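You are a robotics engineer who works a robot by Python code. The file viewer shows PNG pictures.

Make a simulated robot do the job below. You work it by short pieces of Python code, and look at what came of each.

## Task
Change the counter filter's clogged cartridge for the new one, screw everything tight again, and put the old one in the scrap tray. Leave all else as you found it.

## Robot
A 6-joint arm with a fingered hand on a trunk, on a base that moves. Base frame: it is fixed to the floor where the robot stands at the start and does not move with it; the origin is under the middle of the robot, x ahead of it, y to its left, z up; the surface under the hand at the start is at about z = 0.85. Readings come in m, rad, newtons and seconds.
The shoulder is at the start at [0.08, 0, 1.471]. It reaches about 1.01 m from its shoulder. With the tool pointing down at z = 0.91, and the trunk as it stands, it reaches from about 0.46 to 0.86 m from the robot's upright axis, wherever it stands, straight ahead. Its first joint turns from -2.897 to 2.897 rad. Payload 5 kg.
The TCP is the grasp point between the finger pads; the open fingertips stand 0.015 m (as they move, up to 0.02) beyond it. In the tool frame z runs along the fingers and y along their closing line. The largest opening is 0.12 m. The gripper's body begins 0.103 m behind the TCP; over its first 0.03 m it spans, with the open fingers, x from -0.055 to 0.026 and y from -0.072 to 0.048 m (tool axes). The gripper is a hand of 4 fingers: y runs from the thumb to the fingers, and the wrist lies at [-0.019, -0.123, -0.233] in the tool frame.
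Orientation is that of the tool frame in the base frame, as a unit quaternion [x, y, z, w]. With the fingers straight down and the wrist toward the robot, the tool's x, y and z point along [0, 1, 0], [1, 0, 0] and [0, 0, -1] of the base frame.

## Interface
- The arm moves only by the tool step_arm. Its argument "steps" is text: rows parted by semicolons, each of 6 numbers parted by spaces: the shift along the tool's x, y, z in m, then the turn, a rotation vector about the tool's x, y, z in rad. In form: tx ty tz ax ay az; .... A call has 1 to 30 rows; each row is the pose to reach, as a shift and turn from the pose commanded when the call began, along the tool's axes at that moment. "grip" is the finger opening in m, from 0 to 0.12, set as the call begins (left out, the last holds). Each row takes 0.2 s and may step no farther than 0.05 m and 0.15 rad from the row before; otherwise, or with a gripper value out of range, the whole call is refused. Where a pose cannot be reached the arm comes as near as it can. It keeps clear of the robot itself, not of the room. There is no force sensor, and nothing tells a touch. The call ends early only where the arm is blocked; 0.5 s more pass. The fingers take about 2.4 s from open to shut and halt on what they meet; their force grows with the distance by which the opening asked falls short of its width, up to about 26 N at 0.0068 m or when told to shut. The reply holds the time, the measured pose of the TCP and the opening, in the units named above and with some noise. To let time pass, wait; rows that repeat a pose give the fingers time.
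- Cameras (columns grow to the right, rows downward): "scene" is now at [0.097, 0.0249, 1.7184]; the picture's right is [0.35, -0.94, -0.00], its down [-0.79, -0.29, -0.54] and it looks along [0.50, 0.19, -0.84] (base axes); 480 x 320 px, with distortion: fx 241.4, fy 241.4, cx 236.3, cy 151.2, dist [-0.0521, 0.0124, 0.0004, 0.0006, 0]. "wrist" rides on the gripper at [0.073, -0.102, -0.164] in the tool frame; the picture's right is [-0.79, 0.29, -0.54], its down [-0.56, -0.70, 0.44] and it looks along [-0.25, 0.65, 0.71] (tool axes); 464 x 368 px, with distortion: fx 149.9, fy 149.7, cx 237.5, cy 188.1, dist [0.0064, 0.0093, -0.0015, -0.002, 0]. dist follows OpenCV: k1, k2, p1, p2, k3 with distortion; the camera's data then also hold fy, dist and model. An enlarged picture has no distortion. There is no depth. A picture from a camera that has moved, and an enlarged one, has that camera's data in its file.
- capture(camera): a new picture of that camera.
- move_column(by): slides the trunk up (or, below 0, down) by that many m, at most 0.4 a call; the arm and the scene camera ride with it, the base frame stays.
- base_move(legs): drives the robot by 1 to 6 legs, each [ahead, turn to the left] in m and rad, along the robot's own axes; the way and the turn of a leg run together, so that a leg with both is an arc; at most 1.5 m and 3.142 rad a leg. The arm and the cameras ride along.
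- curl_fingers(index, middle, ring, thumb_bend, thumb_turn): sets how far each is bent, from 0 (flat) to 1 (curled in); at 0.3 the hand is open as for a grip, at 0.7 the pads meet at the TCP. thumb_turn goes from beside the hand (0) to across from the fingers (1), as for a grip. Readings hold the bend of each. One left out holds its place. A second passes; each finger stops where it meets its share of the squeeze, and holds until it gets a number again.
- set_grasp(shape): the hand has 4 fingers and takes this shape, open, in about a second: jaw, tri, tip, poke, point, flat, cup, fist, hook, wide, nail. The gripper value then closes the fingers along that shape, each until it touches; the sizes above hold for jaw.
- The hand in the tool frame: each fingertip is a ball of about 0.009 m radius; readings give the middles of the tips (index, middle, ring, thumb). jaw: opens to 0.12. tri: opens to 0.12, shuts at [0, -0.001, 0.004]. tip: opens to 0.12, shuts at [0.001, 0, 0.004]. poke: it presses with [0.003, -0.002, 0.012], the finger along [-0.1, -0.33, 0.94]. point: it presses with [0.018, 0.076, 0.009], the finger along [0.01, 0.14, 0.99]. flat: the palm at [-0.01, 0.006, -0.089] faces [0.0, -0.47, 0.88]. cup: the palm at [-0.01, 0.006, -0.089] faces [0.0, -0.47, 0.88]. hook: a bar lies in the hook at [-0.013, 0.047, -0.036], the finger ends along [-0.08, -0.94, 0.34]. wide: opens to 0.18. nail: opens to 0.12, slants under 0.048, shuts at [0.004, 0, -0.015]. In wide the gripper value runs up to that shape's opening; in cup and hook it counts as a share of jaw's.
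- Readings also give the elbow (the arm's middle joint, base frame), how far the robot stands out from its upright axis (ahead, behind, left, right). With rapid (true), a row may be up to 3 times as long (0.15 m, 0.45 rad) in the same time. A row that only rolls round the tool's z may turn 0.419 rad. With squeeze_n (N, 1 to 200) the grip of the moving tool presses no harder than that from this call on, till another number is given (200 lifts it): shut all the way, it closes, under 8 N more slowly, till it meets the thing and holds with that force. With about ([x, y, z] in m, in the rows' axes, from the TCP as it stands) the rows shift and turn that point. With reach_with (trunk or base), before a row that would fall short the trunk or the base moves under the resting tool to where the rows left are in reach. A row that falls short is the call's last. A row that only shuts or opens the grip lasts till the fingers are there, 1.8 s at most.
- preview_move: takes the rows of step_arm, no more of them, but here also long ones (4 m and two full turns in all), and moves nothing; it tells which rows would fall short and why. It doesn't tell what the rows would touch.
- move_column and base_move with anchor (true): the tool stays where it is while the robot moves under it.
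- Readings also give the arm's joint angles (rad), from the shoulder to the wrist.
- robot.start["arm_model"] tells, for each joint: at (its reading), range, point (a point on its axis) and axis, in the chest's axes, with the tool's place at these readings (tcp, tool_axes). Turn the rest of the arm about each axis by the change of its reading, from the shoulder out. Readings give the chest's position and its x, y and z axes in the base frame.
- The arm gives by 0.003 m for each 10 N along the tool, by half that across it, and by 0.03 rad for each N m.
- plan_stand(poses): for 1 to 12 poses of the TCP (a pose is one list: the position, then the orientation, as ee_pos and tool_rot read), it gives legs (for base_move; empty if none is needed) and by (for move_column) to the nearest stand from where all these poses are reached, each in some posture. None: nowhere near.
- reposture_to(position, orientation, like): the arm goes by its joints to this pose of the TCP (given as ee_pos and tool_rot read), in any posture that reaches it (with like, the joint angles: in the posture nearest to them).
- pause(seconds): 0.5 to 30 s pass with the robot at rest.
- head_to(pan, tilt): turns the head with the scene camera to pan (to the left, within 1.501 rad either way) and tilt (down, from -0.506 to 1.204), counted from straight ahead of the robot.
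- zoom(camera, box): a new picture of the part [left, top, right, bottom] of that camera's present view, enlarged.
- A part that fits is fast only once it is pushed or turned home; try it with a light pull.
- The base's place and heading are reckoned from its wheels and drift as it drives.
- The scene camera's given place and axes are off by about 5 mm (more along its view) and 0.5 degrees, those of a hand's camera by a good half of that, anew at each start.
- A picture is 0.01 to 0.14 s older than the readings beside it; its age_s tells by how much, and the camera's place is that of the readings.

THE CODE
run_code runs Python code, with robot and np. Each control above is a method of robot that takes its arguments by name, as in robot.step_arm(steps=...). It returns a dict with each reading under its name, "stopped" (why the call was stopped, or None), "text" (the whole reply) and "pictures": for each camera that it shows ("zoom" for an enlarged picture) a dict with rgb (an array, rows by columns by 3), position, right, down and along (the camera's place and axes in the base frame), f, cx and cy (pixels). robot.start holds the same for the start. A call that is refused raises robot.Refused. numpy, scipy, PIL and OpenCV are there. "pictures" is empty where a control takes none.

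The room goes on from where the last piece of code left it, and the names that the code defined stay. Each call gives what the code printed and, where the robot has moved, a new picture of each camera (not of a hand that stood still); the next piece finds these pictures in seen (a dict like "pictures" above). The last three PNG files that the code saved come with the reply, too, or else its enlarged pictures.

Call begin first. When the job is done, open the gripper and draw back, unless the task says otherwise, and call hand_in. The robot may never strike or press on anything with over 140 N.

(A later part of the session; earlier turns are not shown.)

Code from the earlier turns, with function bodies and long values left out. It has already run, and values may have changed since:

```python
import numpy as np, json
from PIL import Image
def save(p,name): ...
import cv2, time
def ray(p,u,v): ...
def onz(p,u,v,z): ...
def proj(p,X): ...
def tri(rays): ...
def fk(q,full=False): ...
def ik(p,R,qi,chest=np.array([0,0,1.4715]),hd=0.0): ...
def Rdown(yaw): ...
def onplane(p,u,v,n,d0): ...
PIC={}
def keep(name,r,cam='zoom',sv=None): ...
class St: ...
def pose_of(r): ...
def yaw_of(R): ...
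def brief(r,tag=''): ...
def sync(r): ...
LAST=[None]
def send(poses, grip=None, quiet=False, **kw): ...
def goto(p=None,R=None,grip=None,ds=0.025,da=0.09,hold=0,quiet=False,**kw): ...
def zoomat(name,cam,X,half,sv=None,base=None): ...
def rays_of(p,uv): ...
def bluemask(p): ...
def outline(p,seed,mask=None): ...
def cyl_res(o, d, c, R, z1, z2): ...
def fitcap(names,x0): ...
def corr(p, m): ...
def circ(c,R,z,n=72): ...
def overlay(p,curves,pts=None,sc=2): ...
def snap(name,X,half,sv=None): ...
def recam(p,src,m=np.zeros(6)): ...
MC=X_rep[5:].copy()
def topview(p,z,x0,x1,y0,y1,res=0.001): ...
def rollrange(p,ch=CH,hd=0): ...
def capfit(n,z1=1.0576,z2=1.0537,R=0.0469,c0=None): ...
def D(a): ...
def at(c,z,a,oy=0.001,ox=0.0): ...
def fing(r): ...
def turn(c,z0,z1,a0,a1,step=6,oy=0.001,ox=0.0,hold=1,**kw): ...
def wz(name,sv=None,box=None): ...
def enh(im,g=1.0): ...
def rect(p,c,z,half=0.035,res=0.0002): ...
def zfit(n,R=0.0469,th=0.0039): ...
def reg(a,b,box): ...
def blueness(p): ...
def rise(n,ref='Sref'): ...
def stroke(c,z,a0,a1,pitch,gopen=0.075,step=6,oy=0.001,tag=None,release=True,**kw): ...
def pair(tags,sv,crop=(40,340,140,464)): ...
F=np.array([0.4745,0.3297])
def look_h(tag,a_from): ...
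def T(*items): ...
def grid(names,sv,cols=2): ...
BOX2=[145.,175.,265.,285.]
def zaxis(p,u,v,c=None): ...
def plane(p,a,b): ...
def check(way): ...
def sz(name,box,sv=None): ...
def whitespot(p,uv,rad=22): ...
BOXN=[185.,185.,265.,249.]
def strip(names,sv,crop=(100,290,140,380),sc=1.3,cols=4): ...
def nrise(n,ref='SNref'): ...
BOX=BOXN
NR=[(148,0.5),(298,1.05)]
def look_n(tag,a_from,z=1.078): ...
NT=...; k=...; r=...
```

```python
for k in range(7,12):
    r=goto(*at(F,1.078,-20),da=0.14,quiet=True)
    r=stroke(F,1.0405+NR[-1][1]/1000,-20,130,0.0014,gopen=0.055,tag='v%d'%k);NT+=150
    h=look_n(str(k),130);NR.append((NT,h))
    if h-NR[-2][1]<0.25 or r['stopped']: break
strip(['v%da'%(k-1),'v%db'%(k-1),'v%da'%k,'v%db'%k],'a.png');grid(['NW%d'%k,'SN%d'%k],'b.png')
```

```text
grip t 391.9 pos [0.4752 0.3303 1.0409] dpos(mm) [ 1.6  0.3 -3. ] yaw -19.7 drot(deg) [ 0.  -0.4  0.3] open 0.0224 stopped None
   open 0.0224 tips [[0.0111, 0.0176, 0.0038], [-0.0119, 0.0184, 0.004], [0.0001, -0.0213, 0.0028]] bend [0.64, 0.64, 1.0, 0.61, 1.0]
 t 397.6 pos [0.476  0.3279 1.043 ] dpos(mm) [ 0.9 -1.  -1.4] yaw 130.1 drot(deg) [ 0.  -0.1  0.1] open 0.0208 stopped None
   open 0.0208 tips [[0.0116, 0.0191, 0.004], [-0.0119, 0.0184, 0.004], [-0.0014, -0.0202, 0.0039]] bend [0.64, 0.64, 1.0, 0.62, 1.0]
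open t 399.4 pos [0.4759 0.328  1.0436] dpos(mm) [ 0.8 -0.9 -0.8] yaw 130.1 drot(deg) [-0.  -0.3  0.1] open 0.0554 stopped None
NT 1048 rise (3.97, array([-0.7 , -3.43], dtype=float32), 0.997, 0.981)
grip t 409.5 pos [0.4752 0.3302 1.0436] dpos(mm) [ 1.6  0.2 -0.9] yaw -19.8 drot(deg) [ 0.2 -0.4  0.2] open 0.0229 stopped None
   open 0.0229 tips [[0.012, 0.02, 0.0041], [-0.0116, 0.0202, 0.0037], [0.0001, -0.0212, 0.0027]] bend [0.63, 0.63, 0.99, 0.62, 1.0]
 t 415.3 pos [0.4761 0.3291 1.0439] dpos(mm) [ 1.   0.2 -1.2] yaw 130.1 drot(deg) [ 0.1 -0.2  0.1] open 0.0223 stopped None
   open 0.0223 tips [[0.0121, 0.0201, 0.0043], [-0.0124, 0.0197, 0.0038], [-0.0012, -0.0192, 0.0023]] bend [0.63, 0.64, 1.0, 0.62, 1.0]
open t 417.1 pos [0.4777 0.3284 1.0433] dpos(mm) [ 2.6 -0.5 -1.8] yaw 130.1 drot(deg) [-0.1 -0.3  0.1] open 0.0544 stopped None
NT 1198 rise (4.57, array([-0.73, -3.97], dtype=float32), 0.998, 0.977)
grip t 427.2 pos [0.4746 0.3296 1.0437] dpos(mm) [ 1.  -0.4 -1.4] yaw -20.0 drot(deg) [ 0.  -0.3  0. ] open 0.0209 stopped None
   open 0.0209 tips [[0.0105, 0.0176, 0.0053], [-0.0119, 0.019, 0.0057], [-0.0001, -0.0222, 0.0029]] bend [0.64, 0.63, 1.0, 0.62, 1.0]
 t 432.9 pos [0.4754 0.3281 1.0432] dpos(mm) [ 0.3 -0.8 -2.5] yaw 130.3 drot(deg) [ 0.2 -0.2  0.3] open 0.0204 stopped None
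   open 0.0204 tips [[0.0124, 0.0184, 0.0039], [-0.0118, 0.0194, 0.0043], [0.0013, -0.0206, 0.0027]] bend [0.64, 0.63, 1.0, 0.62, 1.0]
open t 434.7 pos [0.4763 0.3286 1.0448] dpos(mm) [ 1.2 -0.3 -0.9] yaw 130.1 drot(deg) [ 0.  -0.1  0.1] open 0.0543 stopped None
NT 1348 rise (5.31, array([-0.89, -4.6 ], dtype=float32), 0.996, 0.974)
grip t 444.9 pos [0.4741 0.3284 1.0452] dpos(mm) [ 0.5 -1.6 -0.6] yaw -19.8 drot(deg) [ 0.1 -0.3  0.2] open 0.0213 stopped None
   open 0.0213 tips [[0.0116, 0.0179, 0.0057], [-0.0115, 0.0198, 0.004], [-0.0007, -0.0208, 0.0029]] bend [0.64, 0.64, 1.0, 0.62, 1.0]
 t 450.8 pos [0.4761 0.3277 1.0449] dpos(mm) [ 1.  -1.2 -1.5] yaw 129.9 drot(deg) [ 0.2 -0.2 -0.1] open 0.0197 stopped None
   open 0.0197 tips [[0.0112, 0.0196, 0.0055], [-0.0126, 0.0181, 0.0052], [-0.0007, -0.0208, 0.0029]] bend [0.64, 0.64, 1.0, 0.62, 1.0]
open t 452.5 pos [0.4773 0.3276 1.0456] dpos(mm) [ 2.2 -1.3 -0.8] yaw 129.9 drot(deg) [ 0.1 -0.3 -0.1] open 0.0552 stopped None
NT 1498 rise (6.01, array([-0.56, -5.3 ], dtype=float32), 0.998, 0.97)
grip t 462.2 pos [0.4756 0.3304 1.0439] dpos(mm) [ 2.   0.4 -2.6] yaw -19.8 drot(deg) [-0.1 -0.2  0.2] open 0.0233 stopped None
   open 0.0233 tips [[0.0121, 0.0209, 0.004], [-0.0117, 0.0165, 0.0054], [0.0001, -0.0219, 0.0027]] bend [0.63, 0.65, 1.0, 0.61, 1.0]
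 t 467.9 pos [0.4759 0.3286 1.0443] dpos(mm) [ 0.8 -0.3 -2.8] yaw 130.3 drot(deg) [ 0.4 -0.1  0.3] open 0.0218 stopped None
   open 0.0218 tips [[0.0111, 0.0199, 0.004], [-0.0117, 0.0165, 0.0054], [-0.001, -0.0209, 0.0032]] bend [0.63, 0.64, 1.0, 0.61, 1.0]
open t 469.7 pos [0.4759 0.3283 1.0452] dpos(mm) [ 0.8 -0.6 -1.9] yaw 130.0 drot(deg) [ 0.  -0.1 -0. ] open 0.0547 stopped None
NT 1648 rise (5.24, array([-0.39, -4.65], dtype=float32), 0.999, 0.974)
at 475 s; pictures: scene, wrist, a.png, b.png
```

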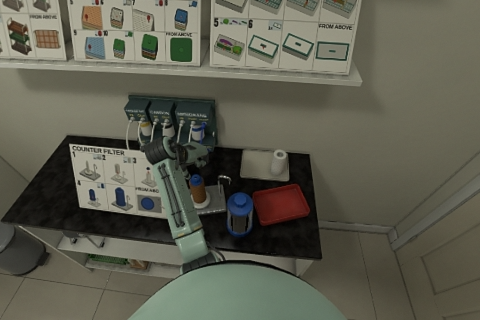

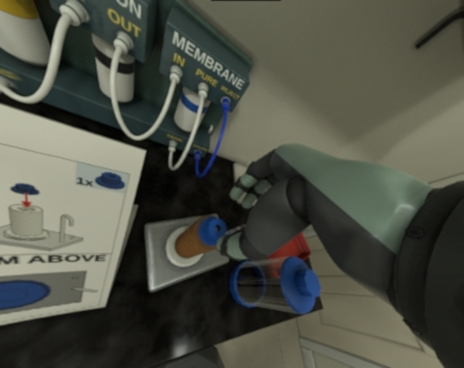

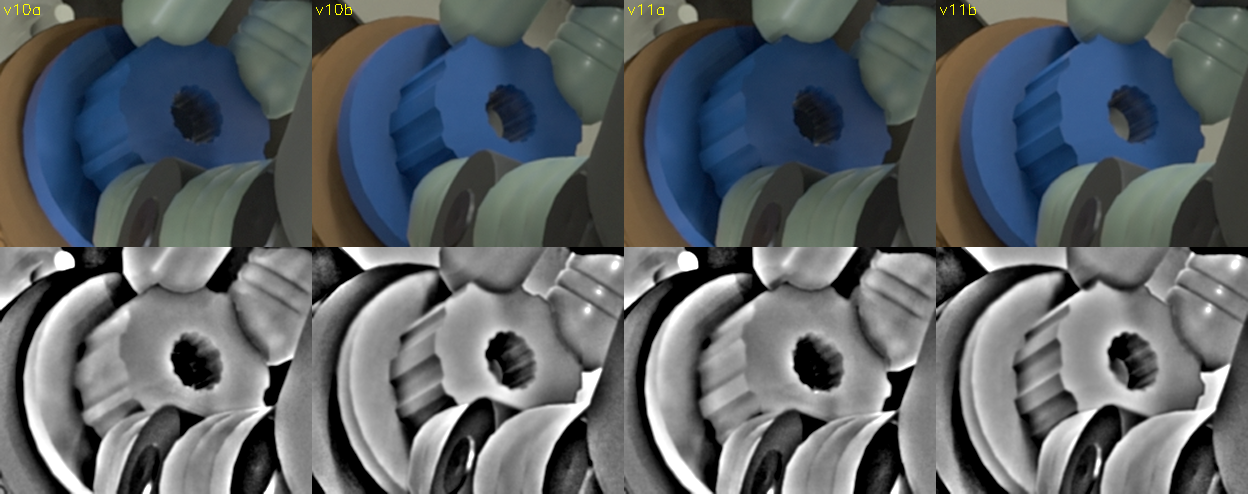

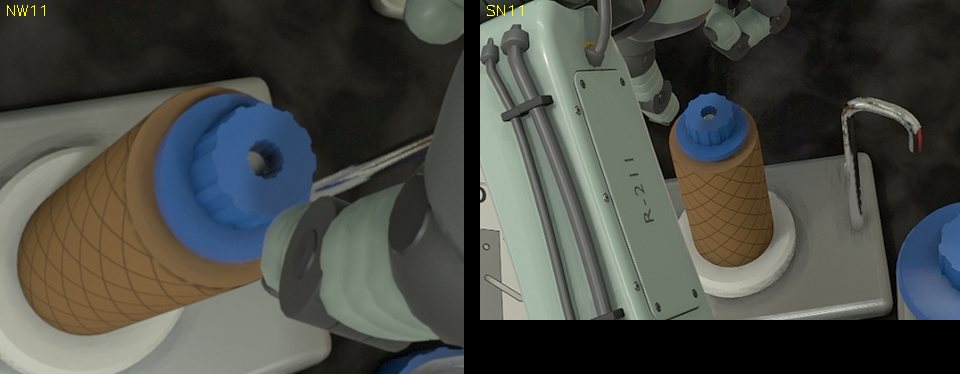

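```python
AN=20
r=goto(*at(F,1.075,AN),da=0.14,quiet=True)
r=goto(*at(F,1.0458,AN),ds=0.008,hold=2)
r=goto(grip=0.0,hold=2);fing(r);wz('p0');wz('p0w',box=BOX2)
r=goto(*at(F,1.0488,AN),ds=0.0015,hold=2);fing(r);wz('p1')
print(reg(blueness(PIC['p0']),blueness(PIC['p1']),(140,100,380,260)))
r=goto(*at(F,1.052,AN),ds=0.0015,hold=2);fing(r);wz('p2')
print(reg(blueness(PIC['p0']),blueness(PIC['p2']),(140,100,380,260)))
grid(['p0','p1','p2'],'a.png',cols=3)
```

```text
t 477.0 pos [0.4746 0.3282 1.0455] dpos(mm) [ 1.  -1.2 -0.3] yaw 20.2 drot(deg) [-0.  -0.3  0.2] open 0.0547 stopped None
 t 479.3 pos [0.4743 0.3283 1.045 ] dpos(mm) [ 0.7 -1.1 -0.8] yaw 20.2 drot(deg) [ 0.1 -0.5  0.2] open 0.0229 stopped None
   open 0.0229 tips [[0.0106, 0.0195, 0.0032], [-0.0113, 0.0193, 0.0034], [0.0001, -0.0218, 0.0035]] bend [0.64, 0.64, 0.98, 0.62, 1.0]
 t 480.3 pos [0.4761 0.3284 1.047 ] dpos(mm) [ 2.5 -1.  -1.8] yaw 20.2 drot(deg) [ 0.1 -0.2  0.2] open 0.0221 stopped None
   open 0.0221 tips [[0.0114, 0.0179, 0.004], [-0.0113, 0.0193, 0.0034], [0.0001, -0.0218, 0.0035]] bend [0.64, 0.64, 1.0, 0.62, 1.0]
(array([-0.458 ,  0.7185], dtype=float32), 0.9940782665962741)
 t 481.4 pos [0.4747 0.3283 1.0506] dpos(mm) [ 1.1 -1.1 -1.4] yaw 20.2 drot(deg) [ 0.1 -0.2  0.2] open 0.0224 stopped None
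   open 0.0224 tips [[0.0114, 0.0179, 0.004], [-0.0113, 0.0193, 0.0034], [0.0001, -0.0218, 0.0035]] bend [0.64, 0.64, 1.0, 0.62, 1.0]
(array([-0.4237,  0.5832], dtype=float32), 0.9907540831093286)
at 481 s; pictures: scene, wrist, a.png
```

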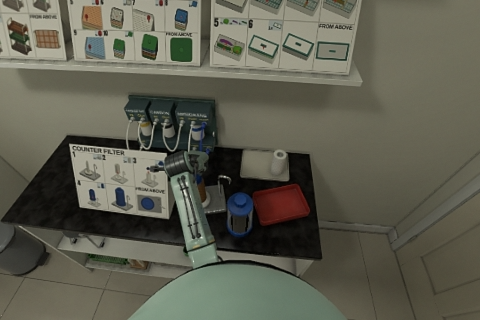

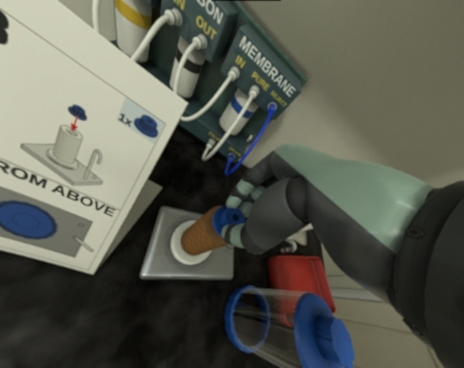

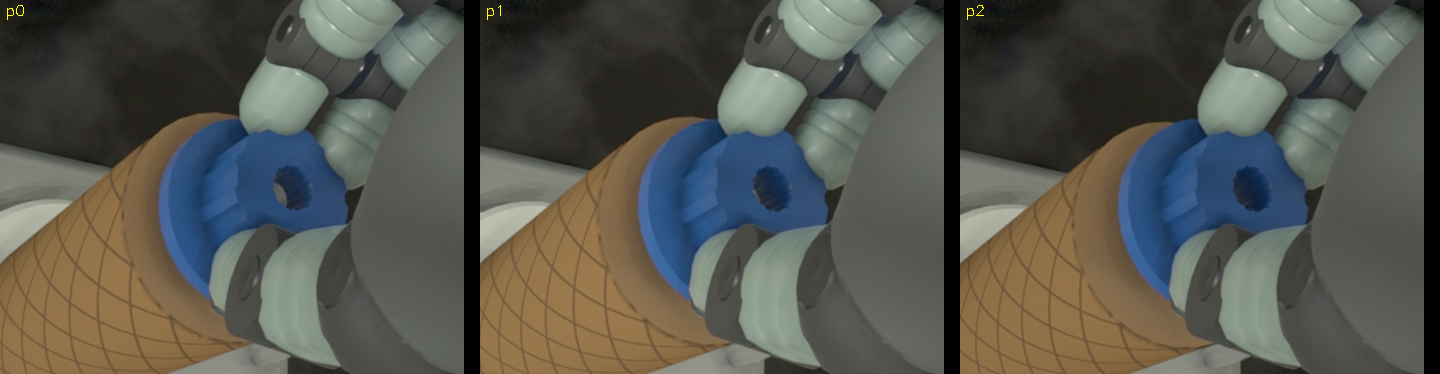

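```python
for z in (1.058,1.066,1.08,1.10,1.12):
    r=goto(*at(F,z,AN),ds=0.004 if z<1.07 else 0.008,hold=2);wz('q%d'%round(z*1000))
grid(['q1058','q1066','q1080','q1100','q1120'],'a.png',cols=3)
N=np.array([0.555,-0.105])
check([at([0.58,0.15],1.13,AN),at(N,1.12,AN),at(N,0.95,AN),at(N,0.87,AN)])
r=goto(*at([0.58,0.15],1.13,AN));r=goto(*at(N,1.12,AN));r=goto(*at(N,0.93,AN),hold=1);print(r['elbow'],r['chest position'])
```

```text
t 482.3 pos [0.4753 0.3295 1.0572] dpos(mm) [ 1.7  0.1 -0.8] yaw 20.2 drot(deg) [ 0.1 -0.2  0.2] open 0.0223 stopped None
 t 483.5 pos [0.4751 0.3283 1.0662] dpos(mm) [ 1.5 -1.1  0.2] yaw 20.2 drot(deg) [ 0.1 -0.2  0.2] open 0.0223 stopped None
 t 484.4 pos [0.4759 0.3295 1.0794] dpos(mm) [ 2.3  0.1 -0.6] yaw 20.2 drot(deg) [ 0.1 -0.2  0.2] open 0.0223 stopped None
 t 485.6 pos [0.4756 0.3281 1.0987] dpos(mm) [ 2.  -1.3 -1.3] yaw 20.2 drot(deg) [ 0.1 -0.2  0.2] open 0.0213 stopped None
 t 486.7 pos [0.4748 0.3293 1.1186] dpos(mm) [ 1.2 -0.1 -1.4] yaw 20.2 drot(deg) [ 0.1 -0.2  0.2] open 0.0214 stopped None
[0.5791 0.1497 1.13  ] 0.0 [-0.    0.31  0.    1.93 -0.05 -1.59  0.07]
[ 0.5541 -0.1053  1.12  ] 0.0 [ 0.6   0.16  0.    2.1   0.3  -1.68 -0.39]
[ 0.5541 -0.1053  0.95  ] 0.0 [ 0.6   0.03  0.    1.74  0.32 -1.2  -0.55]
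[ 0.5541 -0.1053  0.87  ] 0.0 [ 0.6   0.03  0.    1.5   0.37 -0.98 -0.63]
 t 489.0 pos [0.5822 0.148  1.1311] dpos(mm) [ 3.1 -1.7  1.1] yaw 20.4 drot(deg) [ 0.1 -0.3  0.4] open 0.0211 stopped None
 t 491.8 pos [ 0.5563 -0.1069  1.1184] dpos(mm) [ 2.2 -1.6 -1.6] yaw 20.2 drot(deg) [ 0.1 -0.3  0.2] open 0.0211 stopped None
 t 493.9 pos [ 0.5565 -0.1065  0.9281] dpos(mm) [ 2.4 -1.2 -1.9] yaw 20.2 drot(deg) [-0.1 -0.3  0.2] open 0.0209 stopped None
[0.1109, -0.1104, 1.1526] [-0.0121, -0.1344, 1.5608]
at 494 s; pictures: scene, wrist, a.png
```

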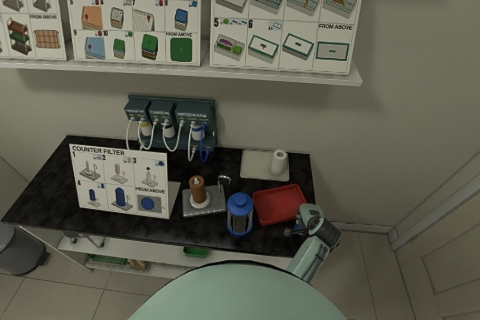

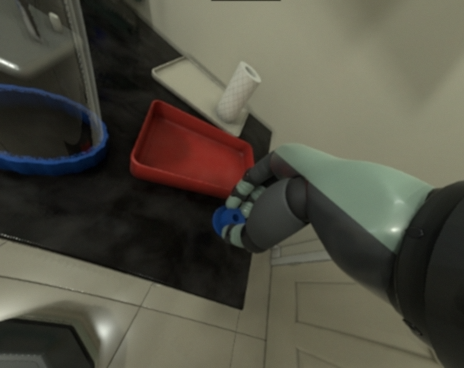

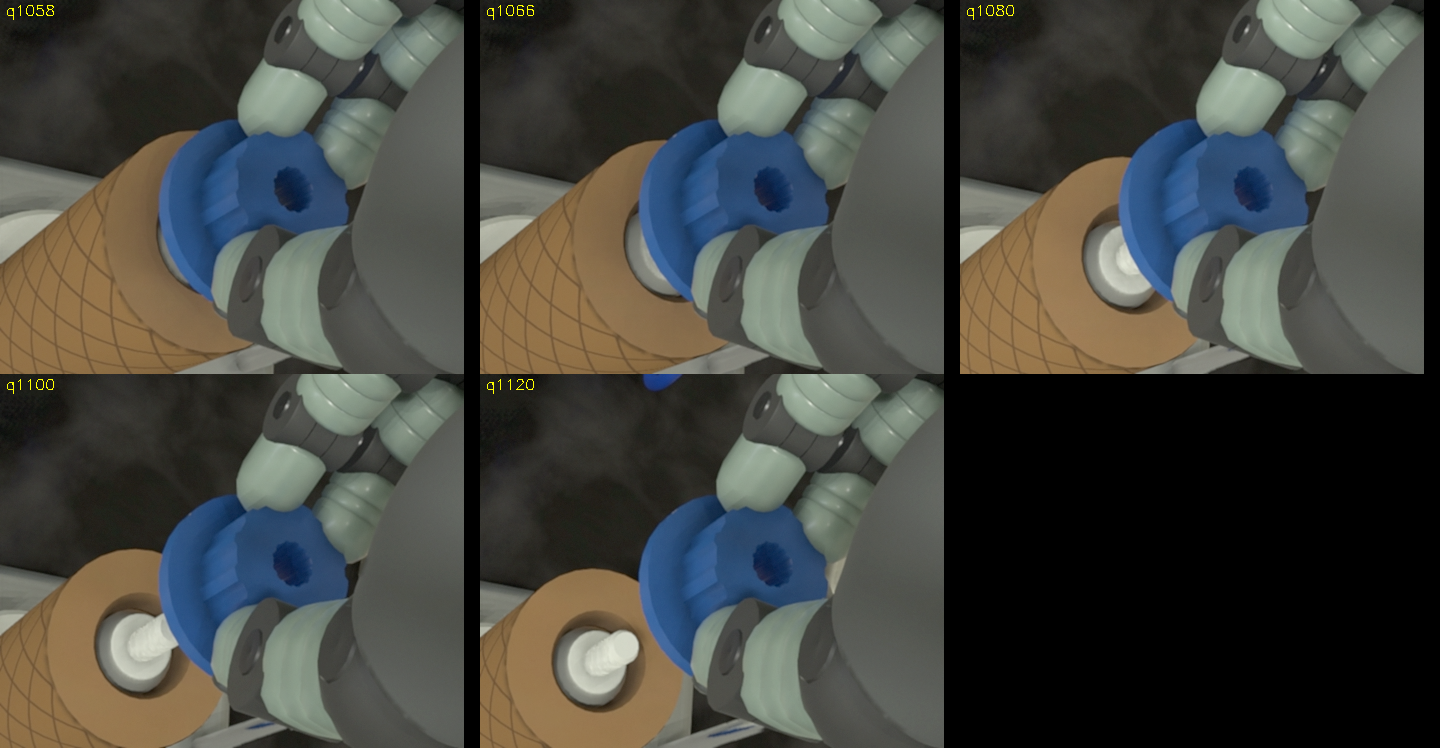

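```python
r=goto(*at(N,0.885,AN),ds=0.008,hold=2);wz('e0')
p=corr(robot.capture(camera='wrist')['pictures']['wrist'],MC)
Image.fromarray(overlay(p,[circ(N,0.024,0.85,24),circ(N,0.06,0.85)])).save('a.png')
for z in (0.880,0.877,0.875,0.873,0.871,0.869,0.867):
    r=goto(*at(N,z,AN),hold=2,quiet=True);w=wz('e1')
    dz=(r['ee_pos'][2]-z)*1000;cs=reg(blueness(PIC['e0']),blueness(w),(140,100,380,260))[0]
    print(z,round(dz,1),'nut in hand',cs.round(1),r['fingertips'][0],r['fingertips'][3])
    if dz>0.6 or np.linalg.norm(cs)>2: break
grid(['e0','e1'],'b.png')
```

```text
t 495.5 pos [ 0.5571 -0.1051  0.8842] dpos(mm) [ 3.   0.2 -0.8] yaw 20.2 drot(deg) [-0.1 -0.3  0.2] open 0.0208 stopped None
0.88 -1.1 nut in hand [ 0. -0.] [0.0109, 0.0175, 0.004] [-0.0001, -0.0225, 0.0032]
0.877 -1.7 nut in hand [ 0.1 -0. ] [0.0109, 0.0175, 0.004] [-0.0001, -0.0225, 0.0032]
0.875 -1.4 nut in hand [ 0. -0.] [0.0109, 0.0175, 0.004] [-0.0001, -0.0225, 0.0032]
0.873 0.6 nut in hand [ 0.4 -0. ] [0.0109, 0.0175, 0.004] [-0.0001, -0.0225, 0.0032]
at 498 s; pictures: scene, wrist, a.png, b.png
```

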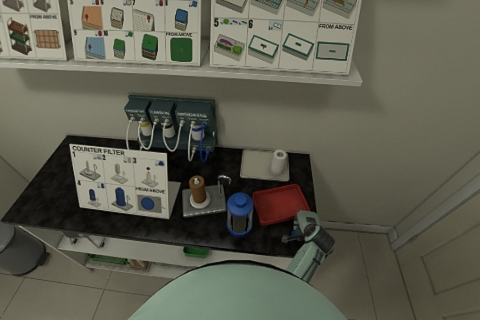

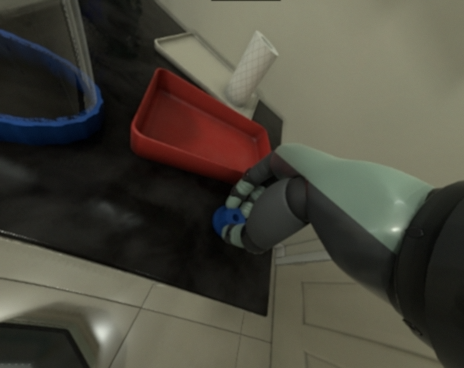

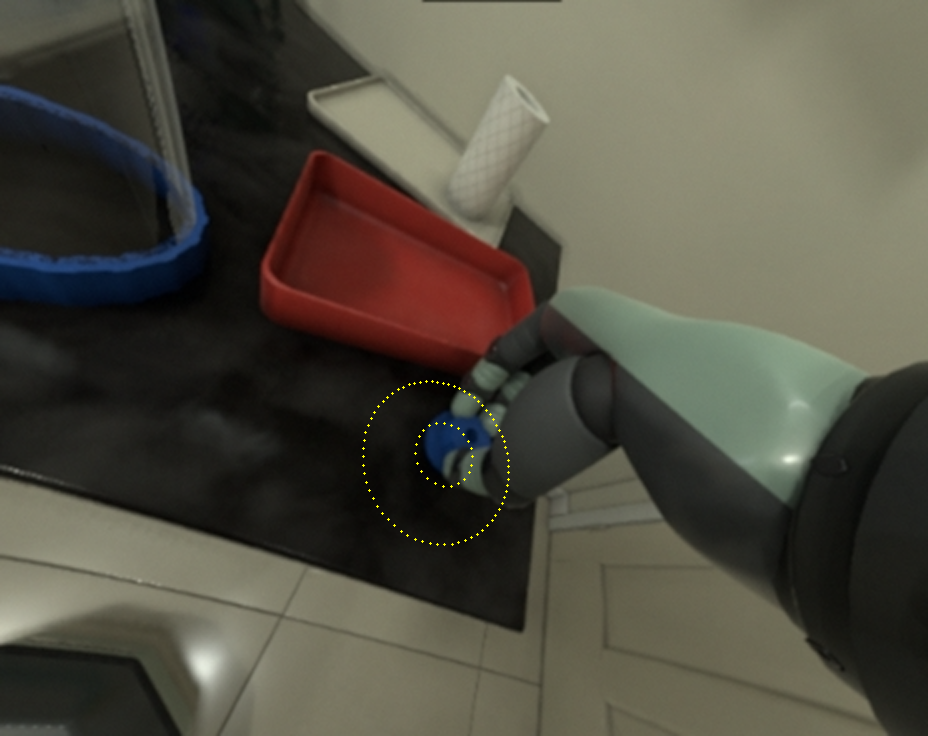

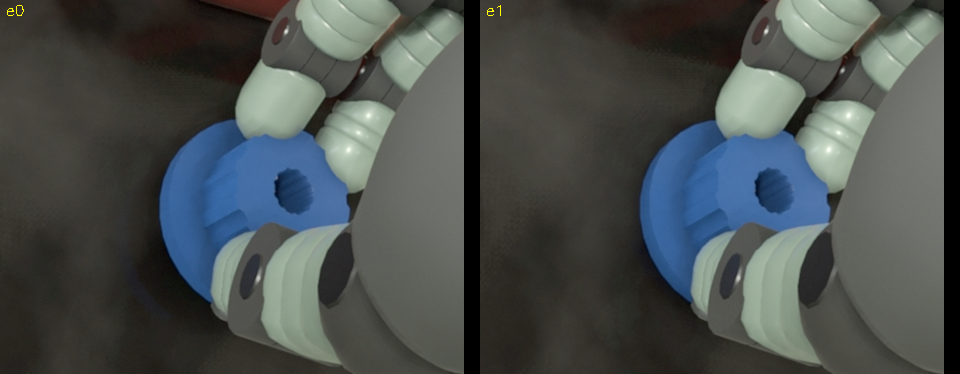

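```python
r=goto(*at(N,0.872,AN),hold=2);w=wz('e2');print(reg(blueness(PIC['e0']),blueness(w),(140,100,380,260)))
if r['ee_pos'][2]-0.872>0.0002:
    r=goto(*at(N,0.874,AN),hold=1)
    r=goto(grip=0.055,hold=2);fing(r);wz('e3')
    r=goto(*at(N,0.93,AN),ds=0.01,hold=1);wz('e4')
    grid(['e2','e3','e4'],'a.png',cols=3)
```

```text
t 499.0 pos [ 0.5567 -0.1055  0.8735] dpos(mm) [ 2.6 -0.2  1.5] yaw 20.2 drot(deg) [-0.  -0.3  0.2] open 0.0208 stopped None
(array([0.8214, 0.1841], dtype=float32), 0.9988319165878633)
 t 499.5 pos [ 0.5567 -0.1056  0.8737] dpos(mm) [ 2.6 -0.3 -0.3] yaw 20.2 drot(deg) [ 0.  -0.2  0.2] open 0.0208 stopped None
 t 501.5 pos [ 0.5568 -0.1055  0.8734] dpos(mm) [ 2.7 -0.2 -0.6] yaw 20.2 drot(deg) [-0.  -0.3  0.2] open 0.0554 stopped None
   open 0.0554 tips [[0.012, 0.0356, 0.0038], [-0.0123, 0.0376, 0.0038], [0.0006, -0.038, 0.0029]] bend [0.52, 0.52, 0.95, 0.52, 1.0]
 t 503.2 pos [ 0.5563 -0.1054  0.9301] dpos(mm) [ 2.2 -0.1  0.1] yaw 20.2 drot(deg) [-0.  -0.3  0.2] open 0.0554 stopped None
at 503 s; pictures: scene, wrist, a.png
```

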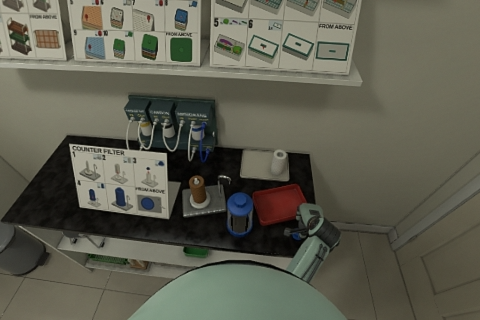

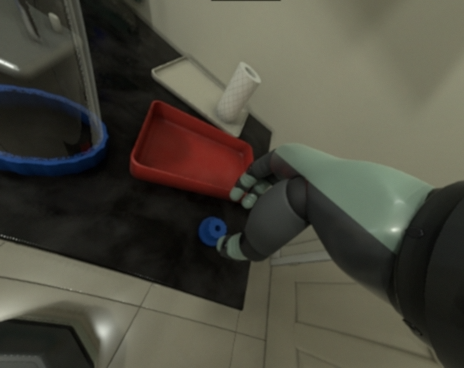

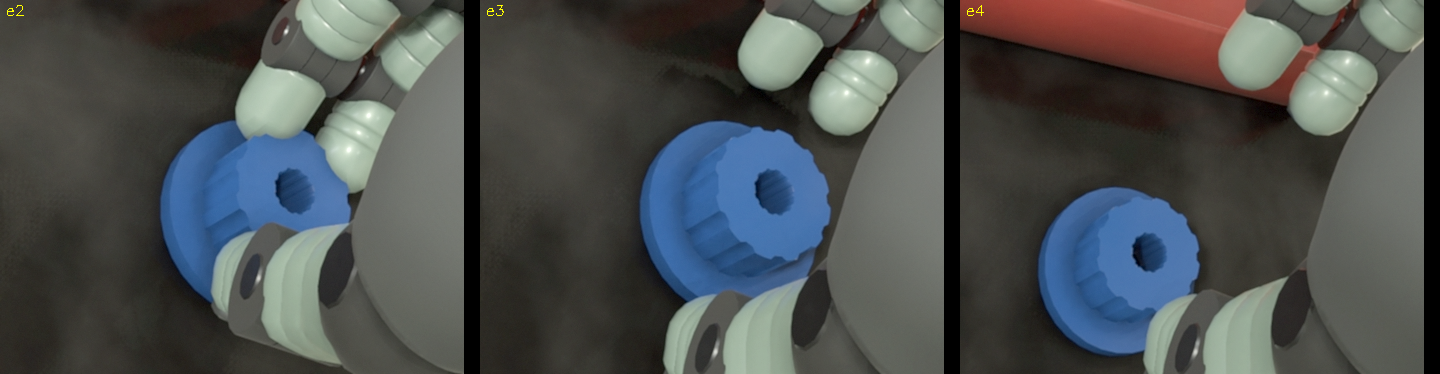

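```python
AC=40
r=goto(*at(N,1.12,AN),quiet=True);r=goto(*at([0.58,0.15],1.13,30),grip=0.09,quiet=True)
r=goto(*at(F,1.12,AC),hold=1);snap('C0',[*F,1.0],45)
r=goto(*at(F,1.06,AC),ds=0.015,hold=1);wz('C1')
r=goto(*at(F,0.998,AC),ds=0.01,hold=2);fing(r);wz('C2',box=BOX2)
r=goto(grip=0.0,hold=2,squeeze_n=18);fing(r);wz('C3',box=BOX2)
grid(['C0','C1','C2','C3'],'a.png')
```

```text
t 510.4 pos [0.4756 0.3298 1.1197] dpos(mm) [ 1.9  0.7 -0.3] yaw 39.8 drot(deg) [-0.2 -0.1 -0.2] open 0.0888 stopped None
 t 511.8 pos [0.474  0.3286 1.0573] dpos(mm) [ 0.3 -0.5 -2.7] yaw 39.8 drot(deg) [-0.2 -0.1 -0.2] open 0.0888 stopped None
 t 513.7 pos [0.4764 0.3278 0.9966] dpos(mm) [ 2.7 -1.3 -1.4] yaw 39.8 drot(deg) [-0.2  0.1 -0.2] open 0.0888 stopped None
   open 0.0888 tips [[0.0106, 0.0542, 0.0037], [-0.0121, 0.0539, 0.004], [0.0003, -0.0558, 0.0032]] bend [0.4, 0.4, 0.95, 0.4, 0.99]
 t 516.0 pos [0.4765 0.3278 0.9967] dpos(mm) [ 2.8 -1.3 -1.3] yaw 39.8 drot(deg) [-0.2 -0.1 -0.2] open 0.0496 stopped None
   open 0.0496 tips [[0.0124, 0.033, 0.005], [-0.0114, 0.0327, 0.0051], [0.0002, -0.037, 0.0035]] bend [0.53, 0.54, 0.98, 0.54, 1.0]
at 516 s; pictures: scene, wrist, a.png
```

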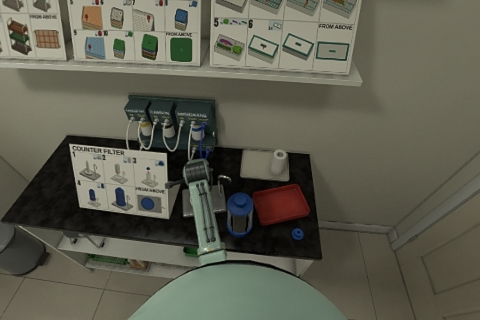

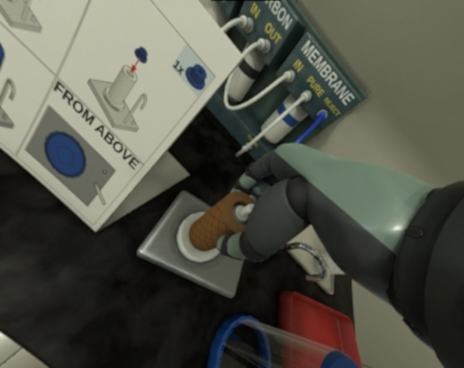

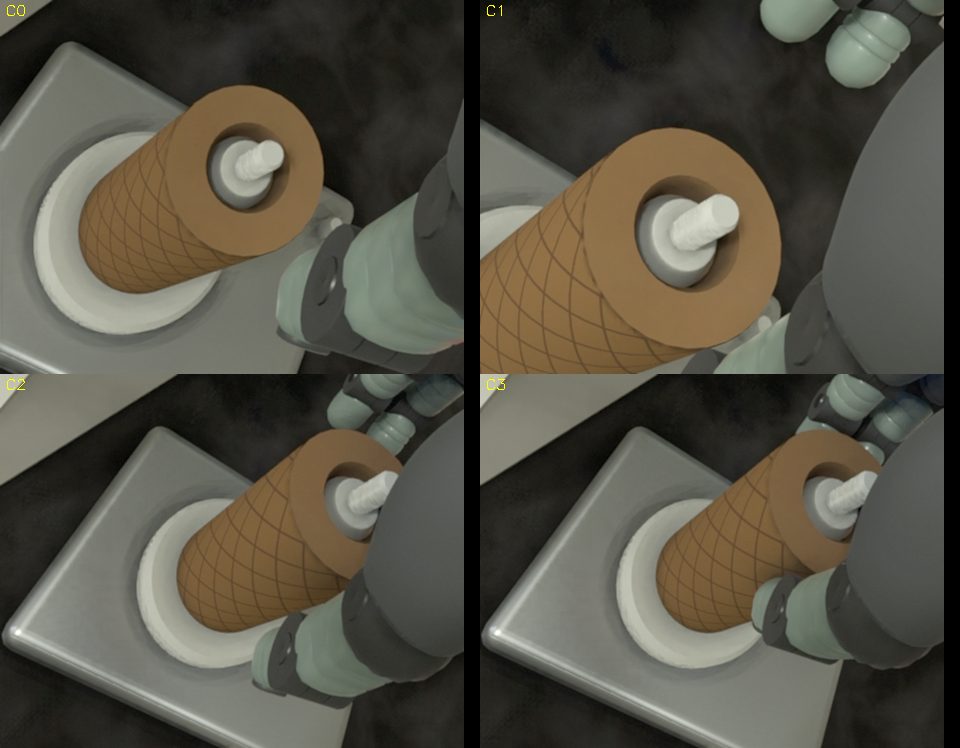

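```python
r=goto(*at(F,1.008,AC),ds=0.003,hold=2);fing(r);wz('C4',box=BOX2)
if r['ee_pos'][2]>1.004:
    r=goto(*at(F,1.06,AC),ds=0.008,hold=1);wz('C5',box=BOX2)
    r=goto(*at(F,1.13,AC),ds=0.01,hold=1);wz('C6',box=BOX2)
    r=goto(*at(F,1.19,AC),ds=0.01,hold=2);fing(r);wz('C7',box=BOX2)
    grid(['C4','C5','C6','C7'],'a.png')
```

```text
t 517.4 pos [0.4745 0.3277 1.0062] dpos(mm) [ 0.8 -1.4 -1.8] yaw 39.8 drot(deg) [-0.2 -0.1 -0.2] open 0.0487 stopped None
   open 0.0487 tips [[0.0124, 0.033, 0.005], [-0.0114, 0.0327, 0.0051], [0.0002, -0.037, 0.0035]] bend [0.54, 0.54, 1.0, 0.53, 1.0]
 t 519.2 pos [0.4762 0.3278 1.0585] dpos(mm) [ 2.5 -1.3 -1.5] yaw 39.8 drot(deg) [-0.2 -0.1 -0.2] open 0.0493 stopped None
 t 521.0 pos [0.4758 0.329  1.1279] dpos(mm) [ 2.1 -0.1 -2.1] yaw 39.8 drot(deg) [-0.2 -0.1 -0.2] open 0.0493 stopped None
 t 522.8 pos [0.474  0.329  1.1897] dpos(mm) [ 0.3 -0.1 -0.3] yaw 39.8 drot(deg) [-0.2 -0.1 -0.2] open 0.0493 stopped None
   open 0.0493 tips [[0.0111, 0.0329, 0.0045], [-0.0112, 0.032, 0.004], [-0.001, -0.0374, 0.0026]] bend [0.54, 0.54, 1.0, 0.55, 1.0]
at 523 s; pictures: scene, wrist, a.png
```

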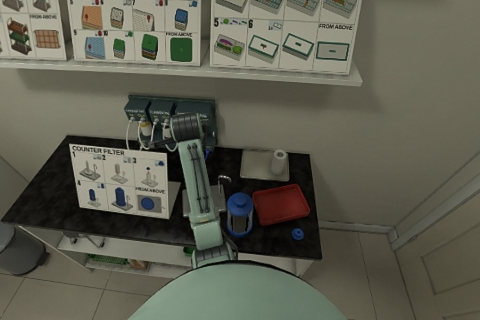

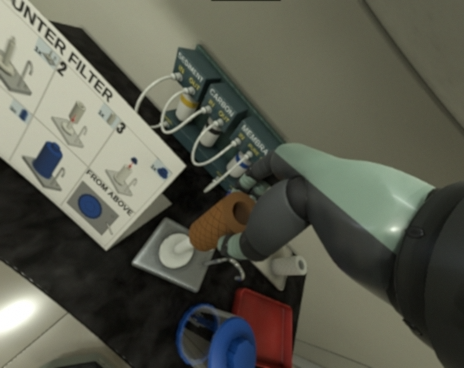

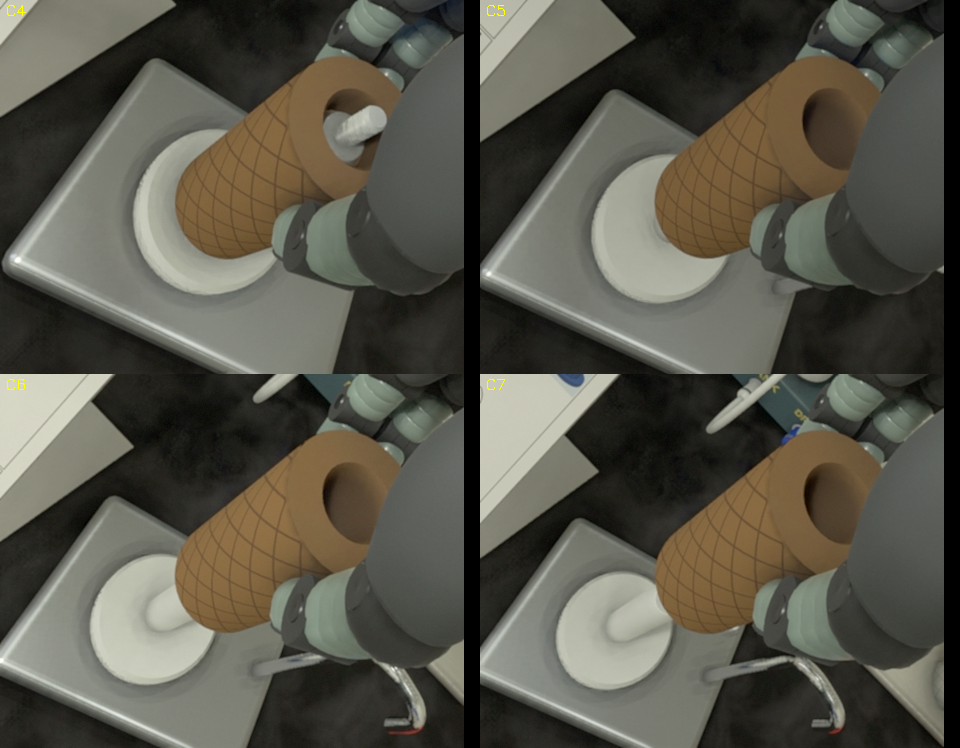

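```python
TR=np.array([0.645,0.02]);AT=25
check([at([0.60,0.19],1.19,30),at(TR,1.15,AT),at(TR,0.96,AT)])
r=goto(*at([0.60,0.19],1.19,30),ds=0.02);r=goto(*at(TR,1.15,AT),ds=0.02)
r=goto(*at(TR,0.99,AT),ds=0.015,hold=2);fing(r);wz('T0',box=BOX2)
p=corr(robot.capture(camera='wrist')['pictures']['wrist'],MC)
Image.fromarray(overlay(p,[circ(TR,0.029,0.855,24)])).save('a.png')
```

```text
[0.5991 0.1895 1.19  ] 0.0 [-0.02  0.47  0.    1.87  0.05 -1.69 -0.06]
[0.6441 0.0196 1.15  ] 0.0 [ 0.33  0.4   0.    1.85  0.2  -1.63 -0.26]
[0.6441 0.0196 0.96  ] 0.0 [ 0.33  0.26  0.    1.47  0.22 -1.12 -0.36]
 t 525.3 pos [0.6015 0.1882 1.1907] dpos(mm) [ 2.4 -1.3  0.7] yaw 30.2 drot(deg) [-0.3 -0.1  0.2] open 0.0493 stopped None
 t 527.9 pos [0.6462 0.0197 1.1496] dpos(mm) [ 2.1  0.1 -0.4] yaw 25.1 drot(deg) [-0.1 -0.2  0.1] open 0.0493 stopped None
 t 530.6 pos [0.6473 0.0197 0.9888] dpos(mm) [ 3.2  0.1 -1.2] yaw 25.1 drot(deg) [-0.1 -0.2  0.1] open 0.049 stopped None
   open 0.049 tips [[0.0111, 0.0329, 0.0045], [-0.0112, 0.032, 0.004], [0.0003, -0.0375, 0.0038]] bend [0.54, 0.54, 1.0, 0.54, 1.0]
at 531 s; pictures: scene, wrist, a.png
```

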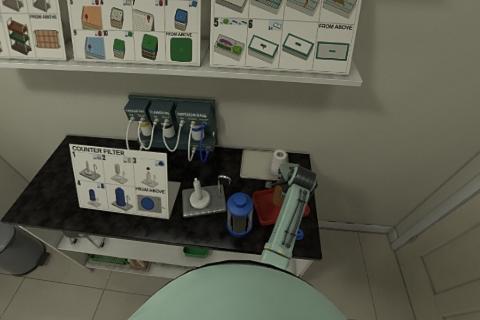

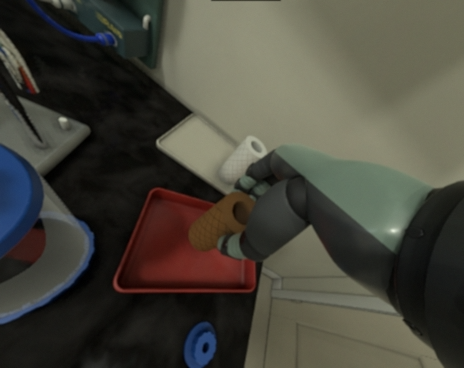

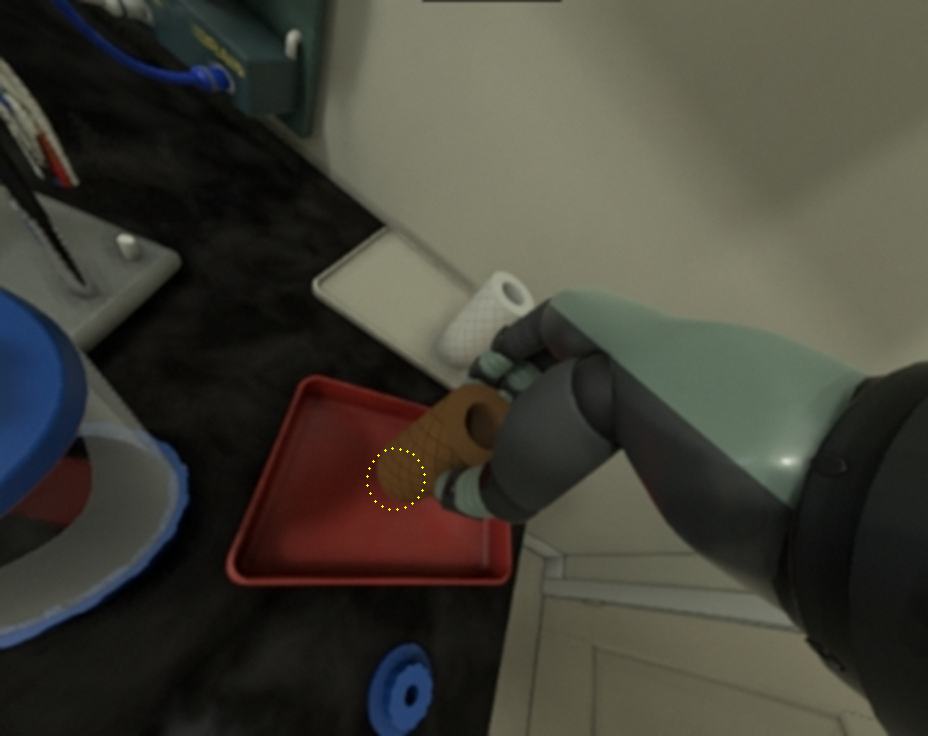

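```python
def touch_down(c,a,zs,thr=0.7,oy=0.001,ox=0.0):
    for z in zs:
        r=goto(*at(c,z,a,oy,ox),hold=2,quiet=True,ds=0.004)
        dz=(r['ee_pos'][2]-z)*1000;print(round(z,4),round(dz,1),r['opening'],end=' | ')
        if dz>thr or r['stopped']: break
    print();return z,dz
z,dz=touch_down(TR,AT,[0.978,0.974,0.971,0.969,0.967,0.965,0.963,0.961,0.959,0.957,0.955]);wz('T1',box=BOX2)
grid(['T0','T1'],'a.png')
```

```text
0.978 -0.8 0.049 | 0.974 -1.4 0.049 | 0.971 -0.9 0.049 | 0.969 -0.6 0.049 | 0.967 0.4 0.049 | 0.965 -1.0 0.049 | 0.963 -0.9 0.049 | 0.961 0.7 0.049 |
at 537 s; pictures: scene, wrist, a.png
```

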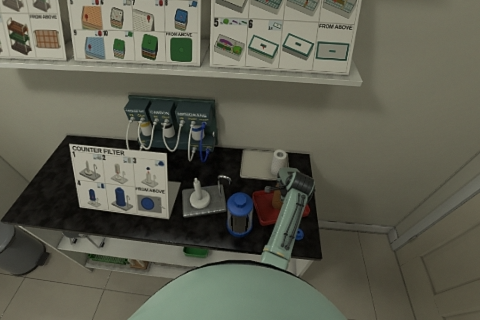

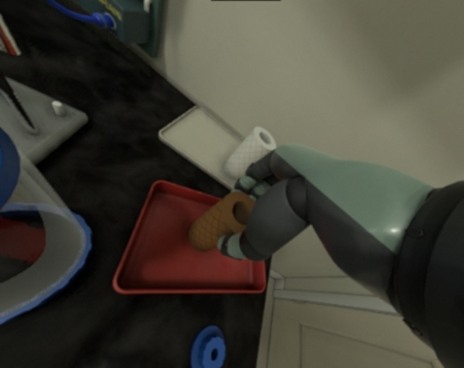

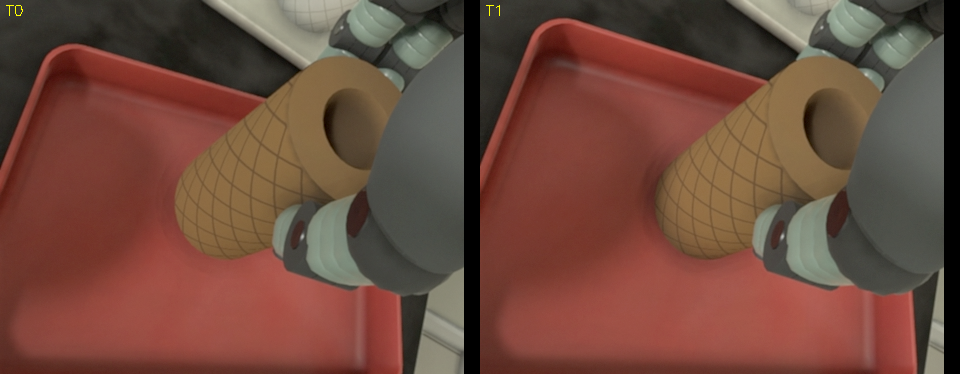

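```python
z,dz=touch_down(TR,AT,[0.9595,0.958,0.956],thr=1.5)
zc=z+dz/1000+0.0005;print(zc)
if dz>1.5:
    r=goto(*at(TR,zc,AT),hold=1)
    r=goto(grip=0.09,hold=2);fing(r);wz('T2',box=BOX2)
    r=goto(*at(TR,1.06,AT),ds=0.012,hold=1);wz('T3',box=BOX2)
    snap('NC0',[0.82,0.11,0.93],45)
    grid(['T2','T3','NC0'],'a.png',cols=3)
```

```text
0.9595 1.8 0.0495 | 
0.9618
 t 538.4 pos [0.6465 0.0192 0.9616] dpos(mm) [ 2.4 -0.4 -0.2] yaw 25.1 drot(deg) [-0.1 -0.2  0.1] open 0.0487 stopped None
 t 540.4 pos [0.6464 0.0191 0.9616] dpos(mm) [ 2.3 -0.5 -0.2] yaw 25.1 drot(deg) [-0.1 -0.2  0.1] open 0.0908 stopped None
   open 0.0908 tips [[0.0118, 0.0533, 0.0048], [-0.0109, 0.0542, 0.0045], [0.0002, -0.0543, 0.0033]] bend [0.4, 0.4, 0.95, 0.4, 0.99]
 t 542.6 pos [0.6456 0.0191 1.0603] dpos(mm) [ 1.5 -0.5  0.3] yaw 25.1 drot(deg) [-0.  -0.3  0.1] open 0.0908 stopped None
at 543 s; pictures: scene, wrist, a.png
```

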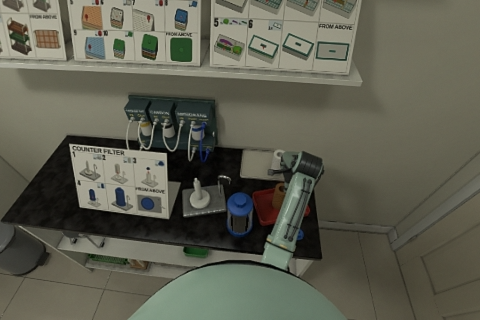

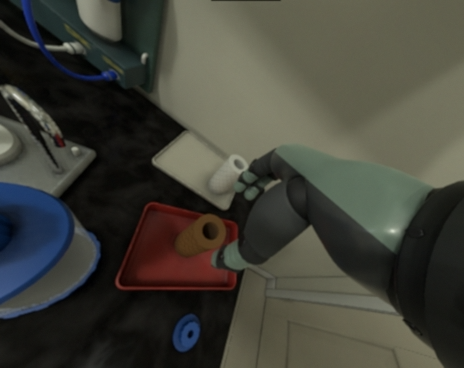

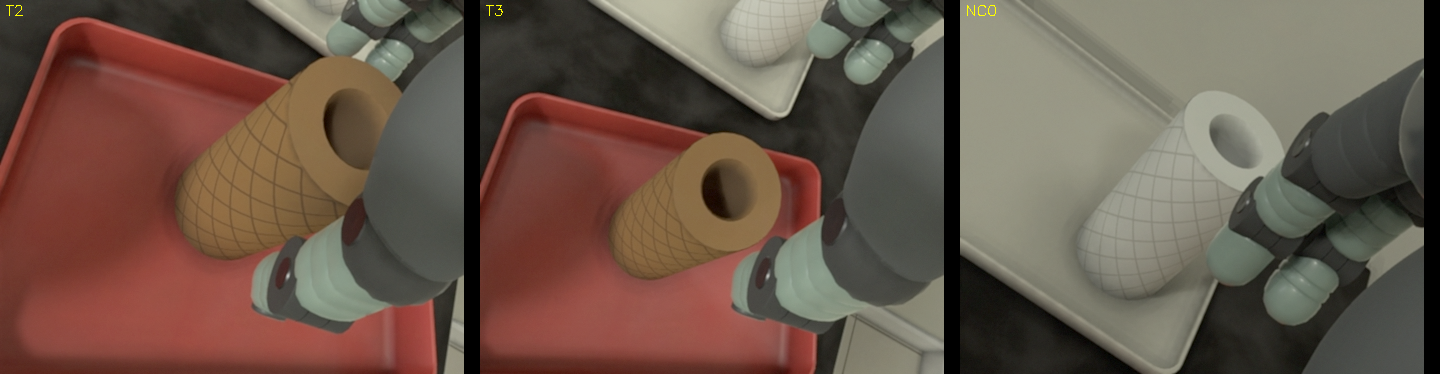

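```python
X,e=tri([ray(corr(PIC['NC0'],MC),275,141),ray(PIC['Zmap'],332,105)]);print(X,e)
r=robot.move_column(by=-0.11,anchor=True);LAST[0]=r;brief(r);print(r['chest position'],r['elbow'])
r=robot.pause(seconds=0.5);LAST[0]=r;brief(r)
NC=X[:2].copy();AP=20
check([at(NC,1.05,AP),at(NC,0.96,AP)])
```

```text
[0.7901 0.1029 0.9982] [np.float64(0.0021531604865192492), np.float64(0.0021531604865193277)]
 t 544.8 pos [0.6459 0.0189 1.06  ] dpos(mm) [ 1.8 -0.7  0. ] yaw 25.1 drot(deg) [-0.  -0.3  0.1] open 0.0908 stopped None
[-0.0125, -0.1335, 1.4513] [0.2625, -0.0774, 1.0975]
 t 545.3 pos [0.6459 0.0188 1.0595] dpos(mm) [ 1.8 -0.8 -0.5] yaw 25.1 drot(deg) [-0.1 -0.2  0.1] open 0.0908 stopped None
[0.7892 0.1026 1.05  ] 0.0 [ 0.21  0.76  0.    1.22  0.08 -1.34 -0.12]
[0.7892 0.1026 0.96  ] 0.0 [ 0.21  0.71  0.    1.04  0.08 -1.12 -0.14]
at 545 s; pictures: scene, wrist
```

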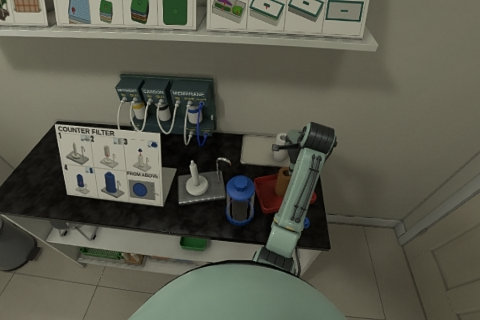

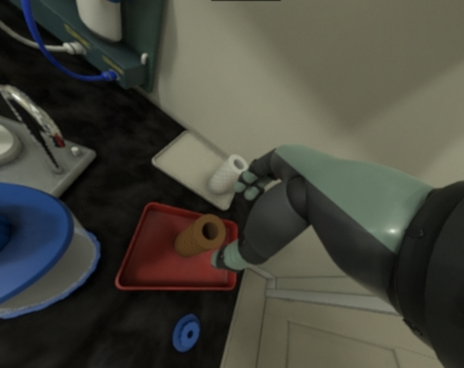

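```python
print(onz(corr(PIC['NC0'],MC),275,141,0.985),onz(PIC['Zmap'],332,105,0.985))
NC=np.array([0.812,0.11])
r=goto(*at(NC,1.06,50),hold=2);snap('NC1',[*NC,0.96],45)
r=goto(*at(NC,1.06,-15),hold=2);snap('NC2',[*NC,0.96],45)
r=goto(*at(NC,1.06,AP),hold=2);snap('NC3',[*NC,0.96],45);print(r['elbow'],r['joint angles'])
grid(['NC1','NC2','NC3','C0'],'a.png')
```

```text
[0.8059 0.1042 0.985 ] [0.8014 0.1081 0.985 ]
 t 547.8 pos [0.8149 0.1084 1.0583] dpos(mm) [ 3.5 -0.8 -1.7] yaw 50.2 drot(deg) [ 0.1 -0.   0.2] open 0.0909 stopped None
 t 551.0 pos [0.8133 0.109  1.0579] dpos(mm) [ 2.3 -1.3 -2.1] yaw -14.7 drot(deg) [-0.1 -0.4  0.3] open 0.0909 stopped None
 t 552.8 pos [0.8133 0.1088 1.058 ] dpos(mm) [ 2.2 -0.9 -2. ] yaw 19.8 drot(deg) [ 0.1 -0.3 -0.2] open 0.0909 stopped None
[0.3806, -0.0238, 1.2048] [0.199, 0.836, 0.0, 1.1, 0.073, -1.288, -0.115]
at 553 s; pictures: scene, wrist, a.png
```

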